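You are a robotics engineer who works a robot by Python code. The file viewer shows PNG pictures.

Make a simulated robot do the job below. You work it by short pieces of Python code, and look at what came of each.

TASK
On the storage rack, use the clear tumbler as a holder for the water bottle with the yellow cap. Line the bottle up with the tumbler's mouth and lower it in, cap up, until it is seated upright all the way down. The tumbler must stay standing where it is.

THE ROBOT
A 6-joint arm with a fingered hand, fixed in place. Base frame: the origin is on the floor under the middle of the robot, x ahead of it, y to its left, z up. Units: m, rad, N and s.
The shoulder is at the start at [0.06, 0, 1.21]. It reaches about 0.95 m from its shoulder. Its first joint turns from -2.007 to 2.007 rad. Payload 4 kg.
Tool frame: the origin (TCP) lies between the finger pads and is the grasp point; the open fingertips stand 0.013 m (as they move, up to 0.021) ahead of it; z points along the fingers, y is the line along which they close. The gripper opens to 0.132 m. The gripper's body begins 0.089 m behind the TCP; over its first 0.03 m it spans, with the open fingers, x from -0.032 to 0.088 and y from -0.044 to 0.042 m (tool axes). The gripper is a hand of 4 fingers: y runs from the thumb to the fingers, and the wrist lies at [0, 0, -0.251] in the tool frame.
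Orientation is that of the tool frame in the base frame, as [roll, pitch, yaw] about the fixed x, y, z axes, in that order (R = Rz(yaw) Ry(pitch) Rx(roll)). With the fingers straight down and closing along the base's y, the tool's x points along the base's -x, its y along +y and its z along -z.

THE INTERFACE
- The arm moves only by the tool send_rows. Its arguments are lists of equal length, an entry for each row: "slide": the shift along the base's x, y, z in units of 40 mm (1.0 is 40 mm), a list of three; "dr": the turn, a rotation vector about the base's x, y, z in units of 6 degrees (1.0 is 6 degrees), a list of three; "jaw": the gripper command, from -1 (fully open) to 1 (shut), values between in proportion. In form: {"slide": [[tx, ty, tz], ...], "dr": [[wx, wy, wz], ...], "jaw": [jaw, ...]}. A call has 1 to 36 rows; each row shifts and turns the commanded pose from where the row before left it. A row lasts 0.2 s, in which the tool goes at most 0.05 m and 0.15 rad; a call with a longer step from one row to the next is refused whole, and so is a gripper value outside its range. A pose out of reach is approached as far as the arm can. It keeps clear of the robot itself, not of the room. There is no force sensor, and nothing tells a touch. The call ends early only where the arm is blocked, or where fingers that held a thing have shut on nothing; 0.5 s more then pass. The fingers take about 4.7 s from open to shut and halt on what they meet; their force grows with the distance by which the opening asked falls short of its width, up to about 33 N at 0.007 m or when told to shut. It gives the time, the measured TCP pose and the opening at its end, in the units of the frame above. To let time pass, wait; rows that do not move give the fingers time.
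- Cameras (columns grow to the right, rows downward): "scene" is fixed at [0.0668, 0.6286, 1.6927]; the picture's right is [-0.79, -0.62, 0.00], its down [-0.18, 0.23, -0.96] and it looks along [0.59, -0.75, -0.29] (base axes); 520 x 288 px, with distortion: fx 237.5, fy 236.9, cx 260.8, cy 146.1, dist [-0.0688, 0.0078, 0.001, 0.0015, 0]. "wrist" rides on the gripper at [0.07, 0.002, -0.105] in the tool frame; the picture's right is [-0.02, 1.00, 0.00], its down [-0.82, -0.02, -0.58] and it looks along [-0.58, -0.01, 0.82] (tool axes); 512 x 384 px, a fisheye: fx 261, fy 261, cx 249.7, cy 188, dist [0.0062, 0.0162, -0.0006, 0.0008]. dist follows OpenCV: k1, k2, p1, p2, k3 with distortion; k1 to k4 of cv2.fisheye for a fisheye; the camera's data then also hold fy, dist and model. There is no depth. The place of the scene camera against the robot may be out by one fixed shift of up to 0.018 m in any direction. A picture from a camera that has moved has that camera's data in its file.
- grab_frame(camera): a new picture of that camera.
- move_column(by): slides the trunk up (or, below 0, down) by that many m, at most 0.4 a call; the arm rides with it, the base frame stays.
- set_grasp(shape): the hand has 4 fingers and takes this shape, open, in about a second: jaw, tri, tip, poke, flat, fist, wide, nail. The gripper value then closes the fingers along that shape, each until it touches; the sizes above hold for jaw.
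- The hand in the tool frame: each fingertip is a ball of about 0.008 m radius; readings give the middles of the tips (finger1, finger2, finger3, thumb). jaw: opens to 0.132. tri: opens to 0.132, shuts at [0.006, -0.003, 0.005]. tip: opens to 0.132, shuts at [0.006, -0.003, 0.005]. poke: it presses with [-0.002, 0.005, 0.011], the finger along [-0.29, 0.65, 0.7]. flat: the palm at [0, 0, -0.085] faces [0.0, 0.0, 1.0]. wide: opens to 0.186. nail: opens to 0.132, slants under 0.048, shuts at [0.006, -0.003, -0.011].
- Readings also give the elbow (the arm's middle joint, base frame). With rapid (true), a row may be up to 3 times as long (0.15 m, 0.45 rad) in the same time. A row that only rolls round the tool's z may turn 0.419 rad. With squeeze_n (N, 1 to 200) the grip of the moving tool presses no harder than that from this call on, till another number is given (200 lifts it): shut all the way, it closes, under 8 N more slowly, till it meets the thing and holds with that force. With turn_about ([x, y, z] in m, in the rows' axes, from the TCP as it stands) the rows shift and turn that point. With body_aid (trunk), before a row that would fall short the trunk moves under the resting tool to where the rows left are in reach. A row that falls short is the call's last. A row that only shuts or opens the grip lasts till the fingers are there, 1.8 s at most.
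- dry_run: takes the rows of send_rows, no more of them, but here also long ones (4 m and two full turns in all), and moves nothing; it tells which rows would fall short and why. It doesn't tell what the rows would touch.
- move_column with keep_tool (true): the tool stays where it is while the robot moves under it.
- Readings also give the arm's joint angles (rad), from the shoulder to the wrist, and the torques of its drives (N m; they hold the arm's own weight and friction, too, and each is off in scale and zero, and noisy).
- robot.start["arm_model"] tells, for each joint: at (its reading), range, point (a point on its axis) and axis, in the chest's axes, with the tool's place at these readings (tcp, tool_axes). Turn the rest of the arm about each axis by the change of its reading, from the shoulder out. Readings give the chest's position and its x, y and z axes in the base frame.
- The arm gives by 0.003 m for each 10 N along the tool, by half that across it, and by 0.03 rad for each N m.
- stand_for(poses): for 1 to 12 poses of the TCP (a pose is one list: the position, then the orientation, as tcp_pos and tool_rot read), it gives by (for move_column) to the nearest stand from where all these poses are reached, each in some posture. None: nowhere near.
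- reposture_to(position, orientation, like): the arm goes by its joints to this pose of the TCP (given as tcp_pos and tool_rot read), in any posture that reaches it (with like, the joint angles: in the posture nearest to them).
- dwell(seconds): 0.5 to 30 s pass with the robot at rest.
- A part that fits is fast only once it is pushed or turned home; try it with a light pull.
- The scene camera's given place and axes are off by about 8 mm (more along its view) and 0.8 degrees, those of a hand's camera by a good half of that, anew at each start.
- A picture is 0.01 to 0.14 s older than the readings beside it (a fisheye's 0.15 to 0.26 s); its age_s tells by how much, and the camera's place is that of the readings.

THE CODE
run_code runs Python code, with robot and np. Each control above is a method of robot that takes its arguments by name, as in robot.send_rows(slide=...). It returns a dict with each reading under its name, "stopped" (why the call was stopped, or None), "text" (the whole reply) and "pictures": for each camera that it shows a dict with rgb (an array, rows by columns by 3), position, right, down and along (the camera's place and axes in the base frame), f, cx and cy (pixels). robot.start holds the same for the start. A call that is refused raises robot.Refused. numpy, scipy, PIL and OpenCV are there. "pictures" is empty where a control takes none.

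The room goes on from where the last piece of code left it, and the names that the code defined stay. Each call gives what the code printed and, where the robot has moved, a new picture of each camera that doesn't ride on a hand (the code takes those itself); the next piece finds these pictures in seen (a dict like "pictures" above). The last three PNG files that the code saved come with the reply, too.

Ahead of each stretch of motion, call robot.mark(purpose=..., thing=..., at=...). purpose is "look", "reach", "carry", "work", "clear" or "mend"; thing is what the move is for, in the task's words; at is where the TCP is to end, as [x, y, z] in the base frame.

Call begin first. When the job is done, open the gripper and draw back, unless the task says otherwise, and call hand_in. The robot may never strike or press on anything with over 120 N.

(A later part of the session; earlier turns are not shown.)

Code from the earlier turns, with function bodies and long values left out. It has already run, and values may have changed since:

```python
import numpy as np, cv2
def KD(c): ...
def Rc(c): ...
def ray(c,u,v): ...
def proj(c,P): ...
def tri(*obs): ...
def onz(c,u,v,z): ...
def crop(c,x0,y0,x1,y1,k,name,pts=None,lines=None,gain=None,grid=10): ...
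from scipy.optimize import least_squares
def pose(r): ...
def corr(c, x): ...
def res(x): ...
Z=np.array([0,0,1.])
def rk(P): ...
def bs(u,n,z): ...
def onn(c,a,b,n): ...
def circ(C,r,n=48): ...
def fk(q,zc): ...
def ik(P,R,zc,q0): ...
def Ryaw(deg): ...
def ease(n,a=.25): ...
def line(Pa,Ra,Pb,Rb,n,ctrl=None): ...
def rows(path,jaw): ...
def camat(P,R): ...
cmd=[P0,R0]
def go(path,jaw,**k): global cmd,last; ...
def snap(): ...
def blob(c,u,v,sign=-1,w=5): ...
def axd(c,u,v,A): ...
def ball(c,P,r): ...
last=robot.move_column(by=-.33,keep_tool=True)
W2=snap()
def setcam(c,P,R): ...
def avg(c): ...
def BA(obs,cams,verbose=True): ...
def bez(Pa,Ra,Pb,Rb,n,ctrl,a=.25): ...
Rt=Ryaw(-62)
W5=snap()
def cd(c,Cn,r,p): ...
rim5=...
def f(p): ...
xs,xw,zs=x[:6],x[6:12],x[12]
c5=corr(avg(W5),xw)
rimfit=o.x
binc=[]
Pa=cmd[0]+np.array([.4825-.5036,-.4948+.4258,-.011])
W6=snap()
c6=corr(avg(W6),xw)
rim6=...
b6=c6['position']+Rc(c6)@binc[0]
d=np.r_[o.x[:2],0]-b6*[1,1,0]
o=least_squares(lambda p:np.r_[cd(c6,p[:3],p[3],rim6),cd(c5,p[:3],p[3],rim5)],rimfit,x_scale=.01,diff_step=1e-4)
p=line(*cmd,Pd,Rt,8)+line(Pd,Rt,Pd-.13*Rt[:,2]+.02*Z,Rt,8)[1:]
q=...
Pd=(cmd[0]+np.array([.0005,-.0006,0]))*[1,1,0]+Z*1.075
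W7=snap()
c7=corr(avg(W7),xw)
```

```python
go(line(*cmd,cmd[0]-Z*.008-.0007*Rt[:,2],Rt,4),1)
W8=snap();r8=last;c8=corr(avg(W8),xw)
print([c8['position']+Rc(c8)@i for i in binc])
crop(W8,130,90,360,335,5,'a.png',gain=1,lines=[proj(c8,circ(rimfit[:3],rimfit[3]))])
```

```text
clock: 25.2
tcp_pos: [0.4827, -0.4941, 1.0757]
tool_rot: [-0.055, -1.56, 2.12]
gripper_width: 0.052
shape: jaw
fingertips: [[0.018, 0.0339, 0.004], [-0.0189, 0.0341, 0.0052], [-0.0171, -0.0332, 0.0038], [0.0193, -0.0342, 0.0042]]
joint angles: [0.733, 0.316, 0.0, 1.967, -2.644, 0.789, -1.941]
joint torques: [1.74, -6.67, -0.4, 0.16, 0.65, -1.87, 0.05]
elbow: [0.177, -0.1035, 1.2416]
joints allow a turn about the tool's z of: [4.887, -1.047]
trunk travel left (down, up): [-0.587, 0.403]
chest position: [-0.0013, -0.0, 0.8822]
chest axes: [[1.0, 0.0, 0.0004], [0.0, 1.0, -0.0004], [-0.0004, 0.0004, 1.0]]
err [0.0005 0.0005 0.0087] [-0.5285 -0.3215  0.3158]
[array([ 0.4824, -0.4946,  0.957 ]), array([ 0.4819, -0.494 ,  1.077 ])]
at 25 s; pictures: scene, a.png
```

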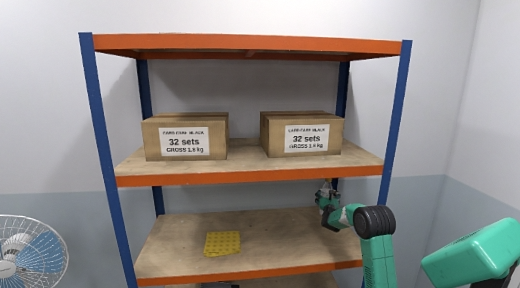

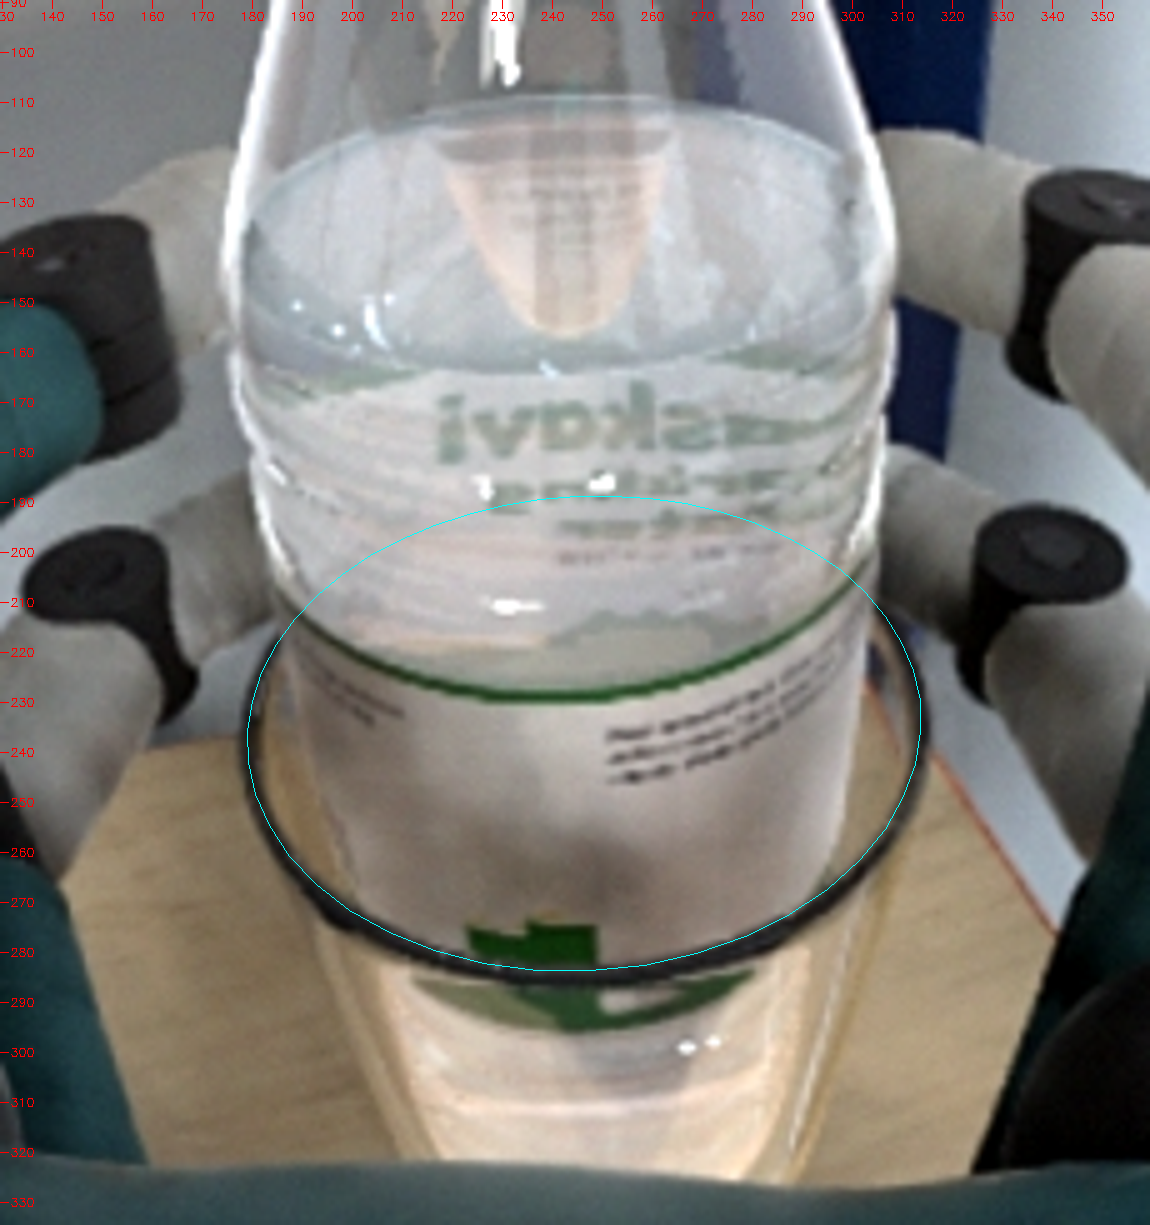

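```python
crop(W8,170,255,325,332,9,'a.png',gain=1)
crop(W5,285,270,340,330,16,'b.png',gain=1)
im=W5['rgb'].astype(float).mean(2)[270:330,285:340]
hp=im-cv2.GaussianBlur(im,(0,0),2.5)
d=dict(W5);full=np.zeros_like(W5['rgb']);full[270:330,285:340]=np.clip(128+hp*22,0,255)[...,None];d['rgb']=full
crop(d,285,270,340,330,16,'b.png')
crop(W2,445,105,490,138,22,'c.png',gain=1)
```

```text
at 25 s; pictures: a.png, b.png, c.png
```

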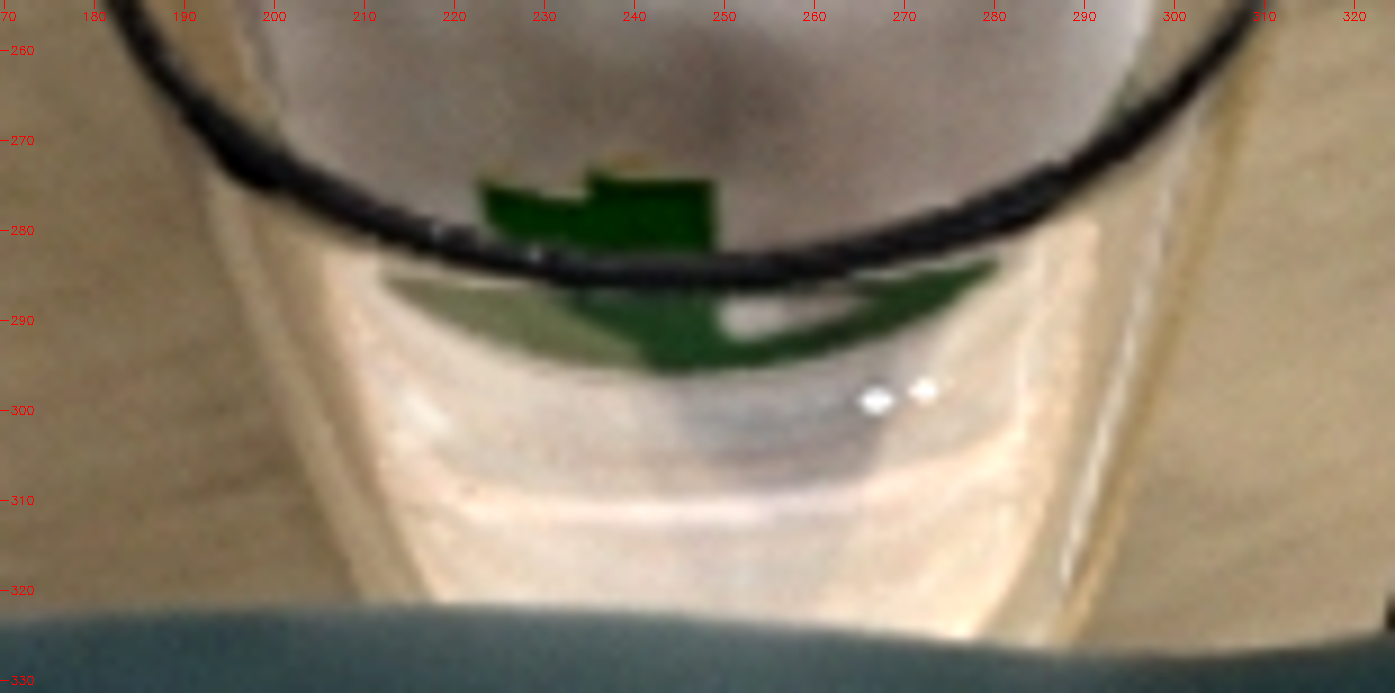

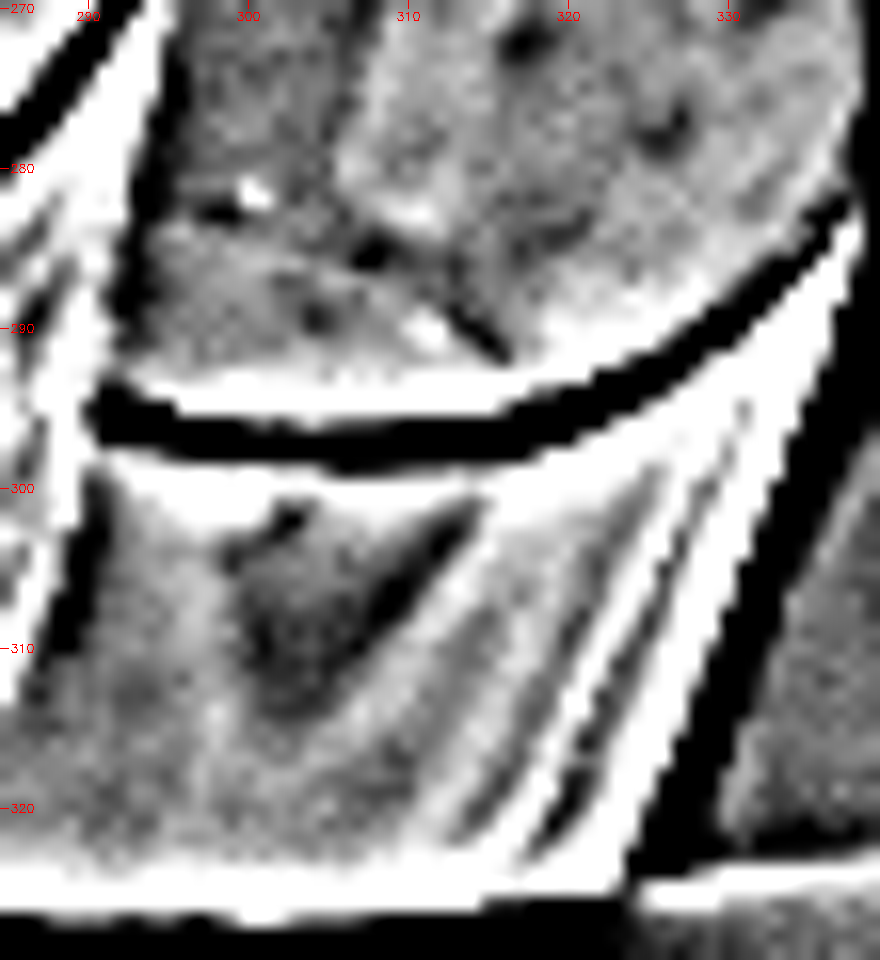

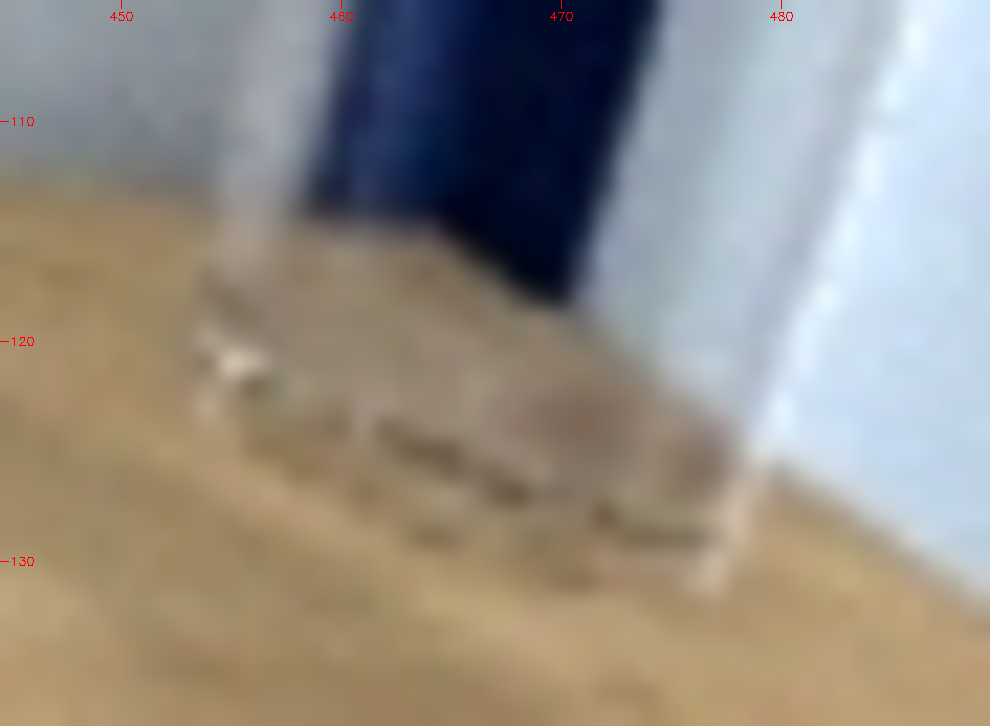

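```python
for p in [(191.5,275),(196,290),(202.5,305),(209.3,320),(308,270),(302,290),(296.5,307),(291,323)]:
    r,z=axd(c8,*p,np.array([.4825,-.4943,0]));print(p,round(r,4),round(z-zs,4))
Pr=cmd[0]+Z*.0075;Pe=Pr-.13*Rt[:,2]+.02*Z
robot.mark(purpose='clear',thing='water bottle with the yellow cap',at=Pe.tolist())
go([tuple(cmd),(Pr,Rt),(Pr,Rt)],[1,-.45])
W9=snap();r9=last;c9=corr(avg(W9),xw)
crop(W9,100,0,400,335,3,'a.png',gain=1,lines=[proj(c9,circ(rimfit[:3],rimfit[3]))],grid=20)
```

```text
(191.5, 275) 0.038 0.0648
(196, 290) 0.0384 0.0479
(202.5, 305) 0.0375 0.0265
(209.3, 320) 0.0365 0.0
(308, 270) 0.0395 0.0636
(302, 290) 0.0383 0.0392
(296.5, 307) 0.0369 0.0132
(291, 323) 0.0352 -0.0179
clock: 26.8
tcp_pos: [0.4823, -0.4945, 1.0753]
tool_rot: [0.302, -1.568, 1.759]
gripper_width: 0.0965
shape: jaw
fingertips: [[0.0178, 0.0563, 0.0047], [-0.0172, 0.0562, 0.0051], [-0.0176, -0.0561, 0.005], [0.0196, -0.0568, 0.0044]]
joint angles: [0.733, 0.314, 0.0, 1.965, -2.637, 0.777, -1.948]
joint torques: [1.26, -14.54, -0.39, -7.13, -0.3, 0.89, -0.01]
elbow: [0.1752, -0.105, 1.2406]
joints allow a turn about the tool's z of: [4.887, -1.047]
trunk travel left (down, up): [-0.587, 0.403]
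chest position: [-0.001, -0.0003, 0.882]
chest axes: [[1.0, 0.0, 0.0], [0.0, 1.0, 0.0], [0.0, 0.0, 1.0]]
err [0.0001 0.0001 0.0008] [-0.1574 -0.0299  0.0866]
at 27 s; pictures: scene, a.png
```

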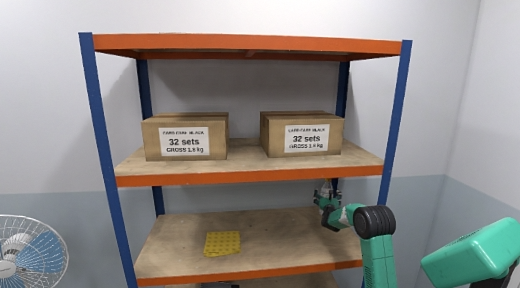

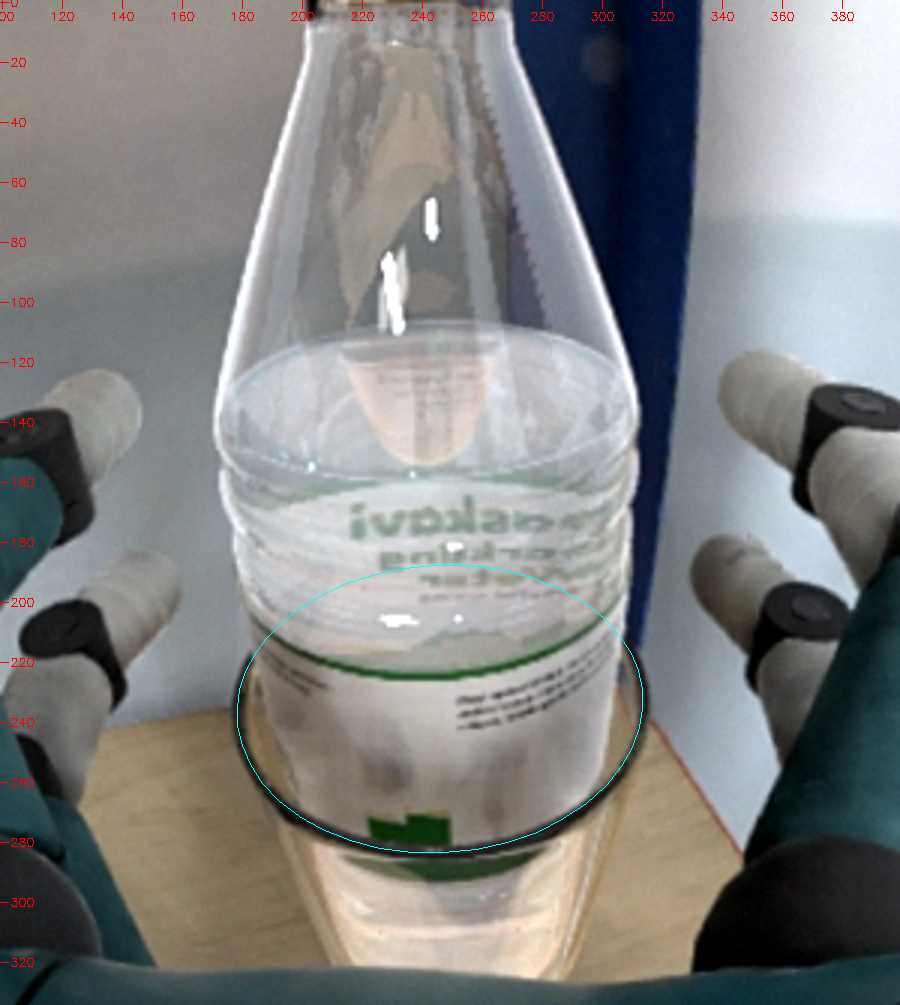

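```python
Pe=Pr-.17*Rt[:,2]+.025*Z
p=line(*cmd,Pe,Rt,9);t=robot.dry_run(**rows(p,-1))['text'];print(t)
assert 'every row is in reach' in t
robot.mark(purpose='clear',thing='water bottle with the yellow cap',at=Pe.tolist())
go(p,-1)
W10=snap();c10=corr(avg(W10),xw)
crop(W10,0,0,512,384,2,'a.png',grid=50)
crop(W10,195,0,310,220,6,'b.png',gain=1)
crop(W10,195,0,310,220,6,'c.png',gain=1,lines=[proj(c10,circ(rimfit[:3],rimfit[3]))]+[proj(c10,circ([*rimfit[:2],zs+h],r)) for h,r in [(0,.036),(.010,.028),(.010+.215,.016)]])
```

```text
every row is in reach
fingertips at the last pose, as now bent (base frame): [[0.355, -0.375, 1.118], [0.355, -0.375, 1.082], [0.453, -0.322, 1.082], [0.453, -0.322, 1.119]]
clock: 29.1
tcp_pos: [0.401, -0.3456, 1.0992]
tool_rot: [0.314, -1.568, 1.752]
gripper_width: 0.132
shape: jaw
fingertips: [[0.018, 0.074, 0.0049], [-0.0177, 0.0737, 0.0053], [-0.0186, -0.0739, 0.0054], [0.0182, -0.0741, 0.0058]]
joint angles: [0.506, -0.077, 0.0, 2.388, -2.382, 0.904, -2.105]
joint torques: [1.5, -6.52, -0.43, -7.06, -0.51, 0.77, 0.01]
elbow: [0.0677, -0.0035, 1.2743]
joints allow a turn about the tool's z of: [5.061, -0.873]
trunk travel left (down, up): [-0.587, 0.403]
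chest position: [-0.0009, -0.0004, 0.882]
chest axes: [[1.0, 0.0, -0.0001], [0.0, 1.0, 0.0001], [0.0001, -0.0001, 1.0]]
err [-0.0014 -0.0011 -0.0003] [-0.1577 -0.0284  0.3731]
at 29 s; pictures: scene, a.png, b.png, c.png
```

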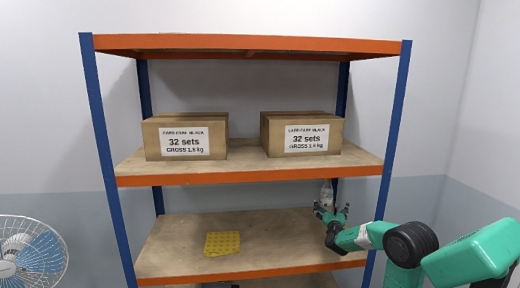

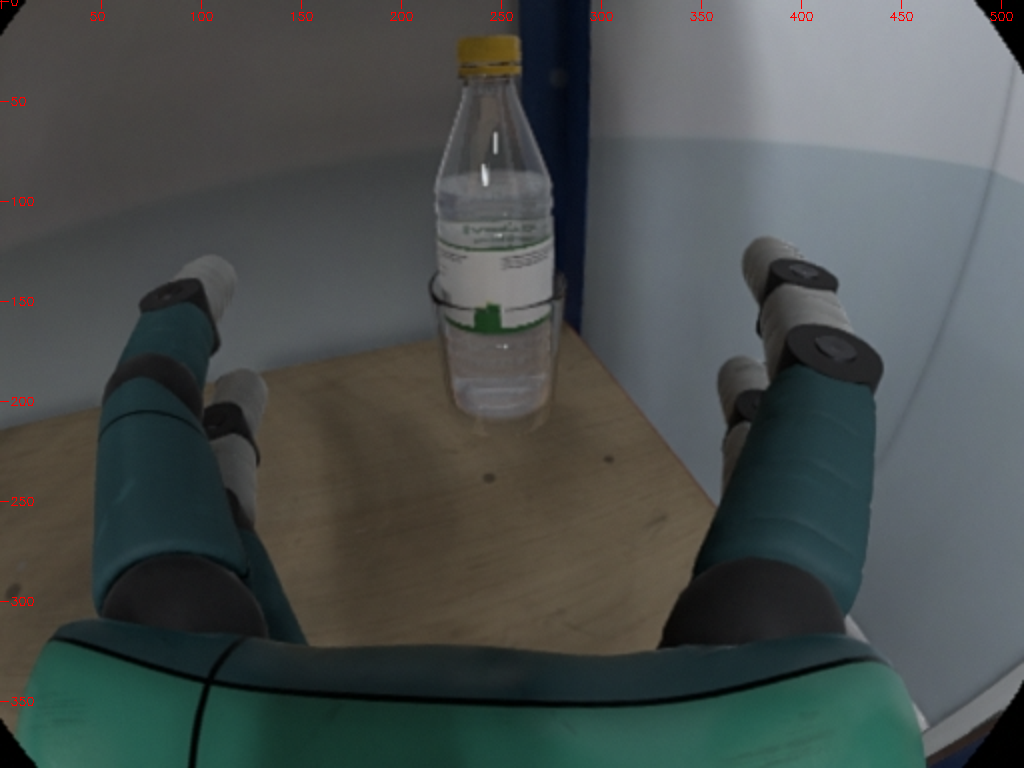

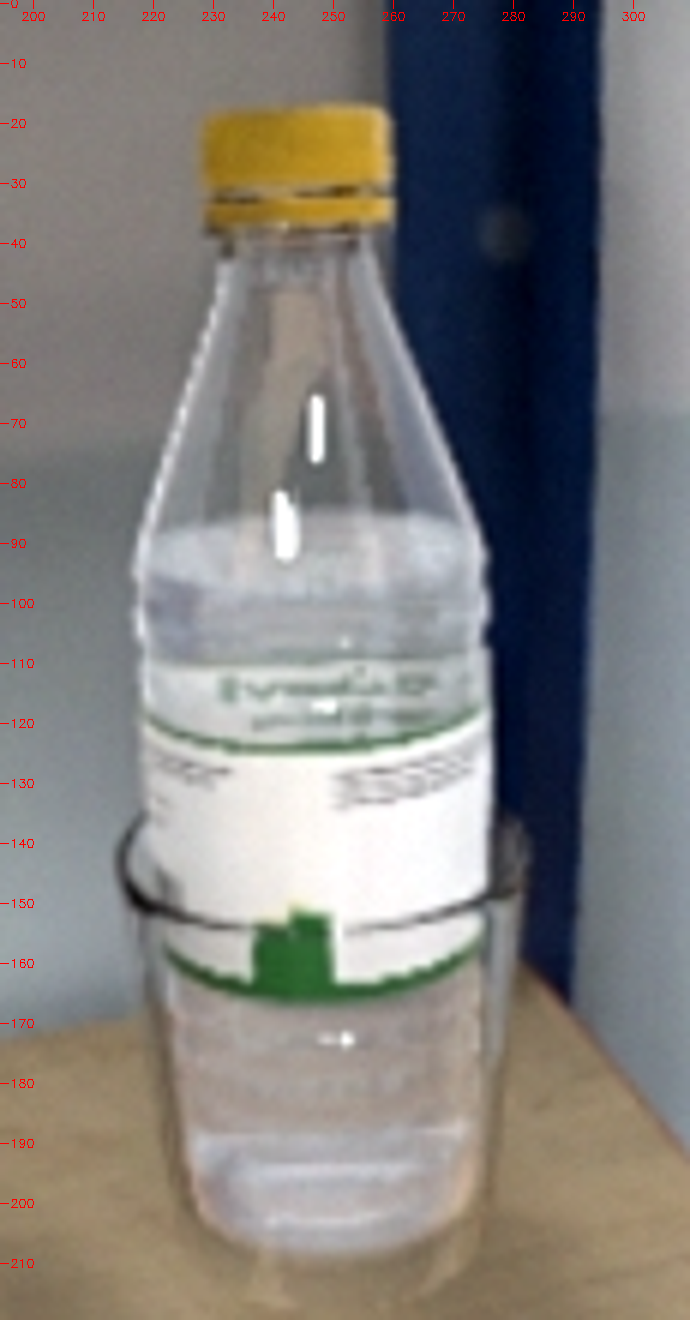

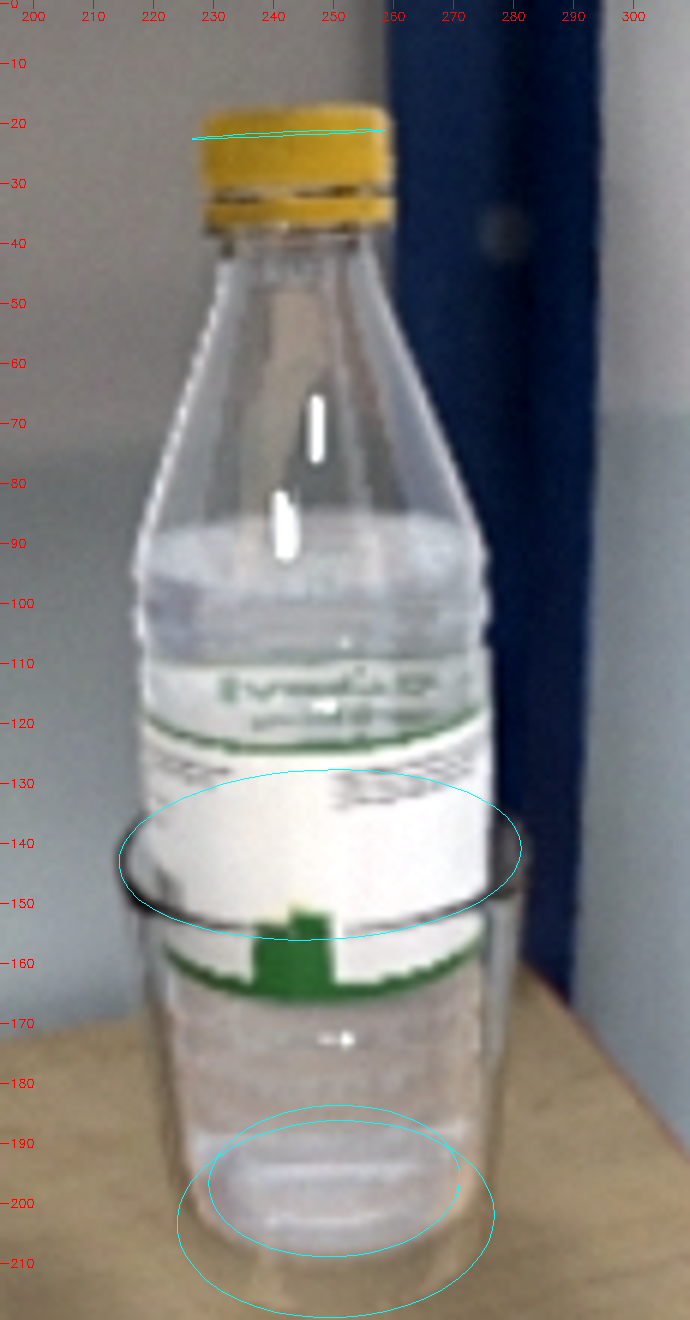

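Request:
hand_in()

```text
Handed in.
```

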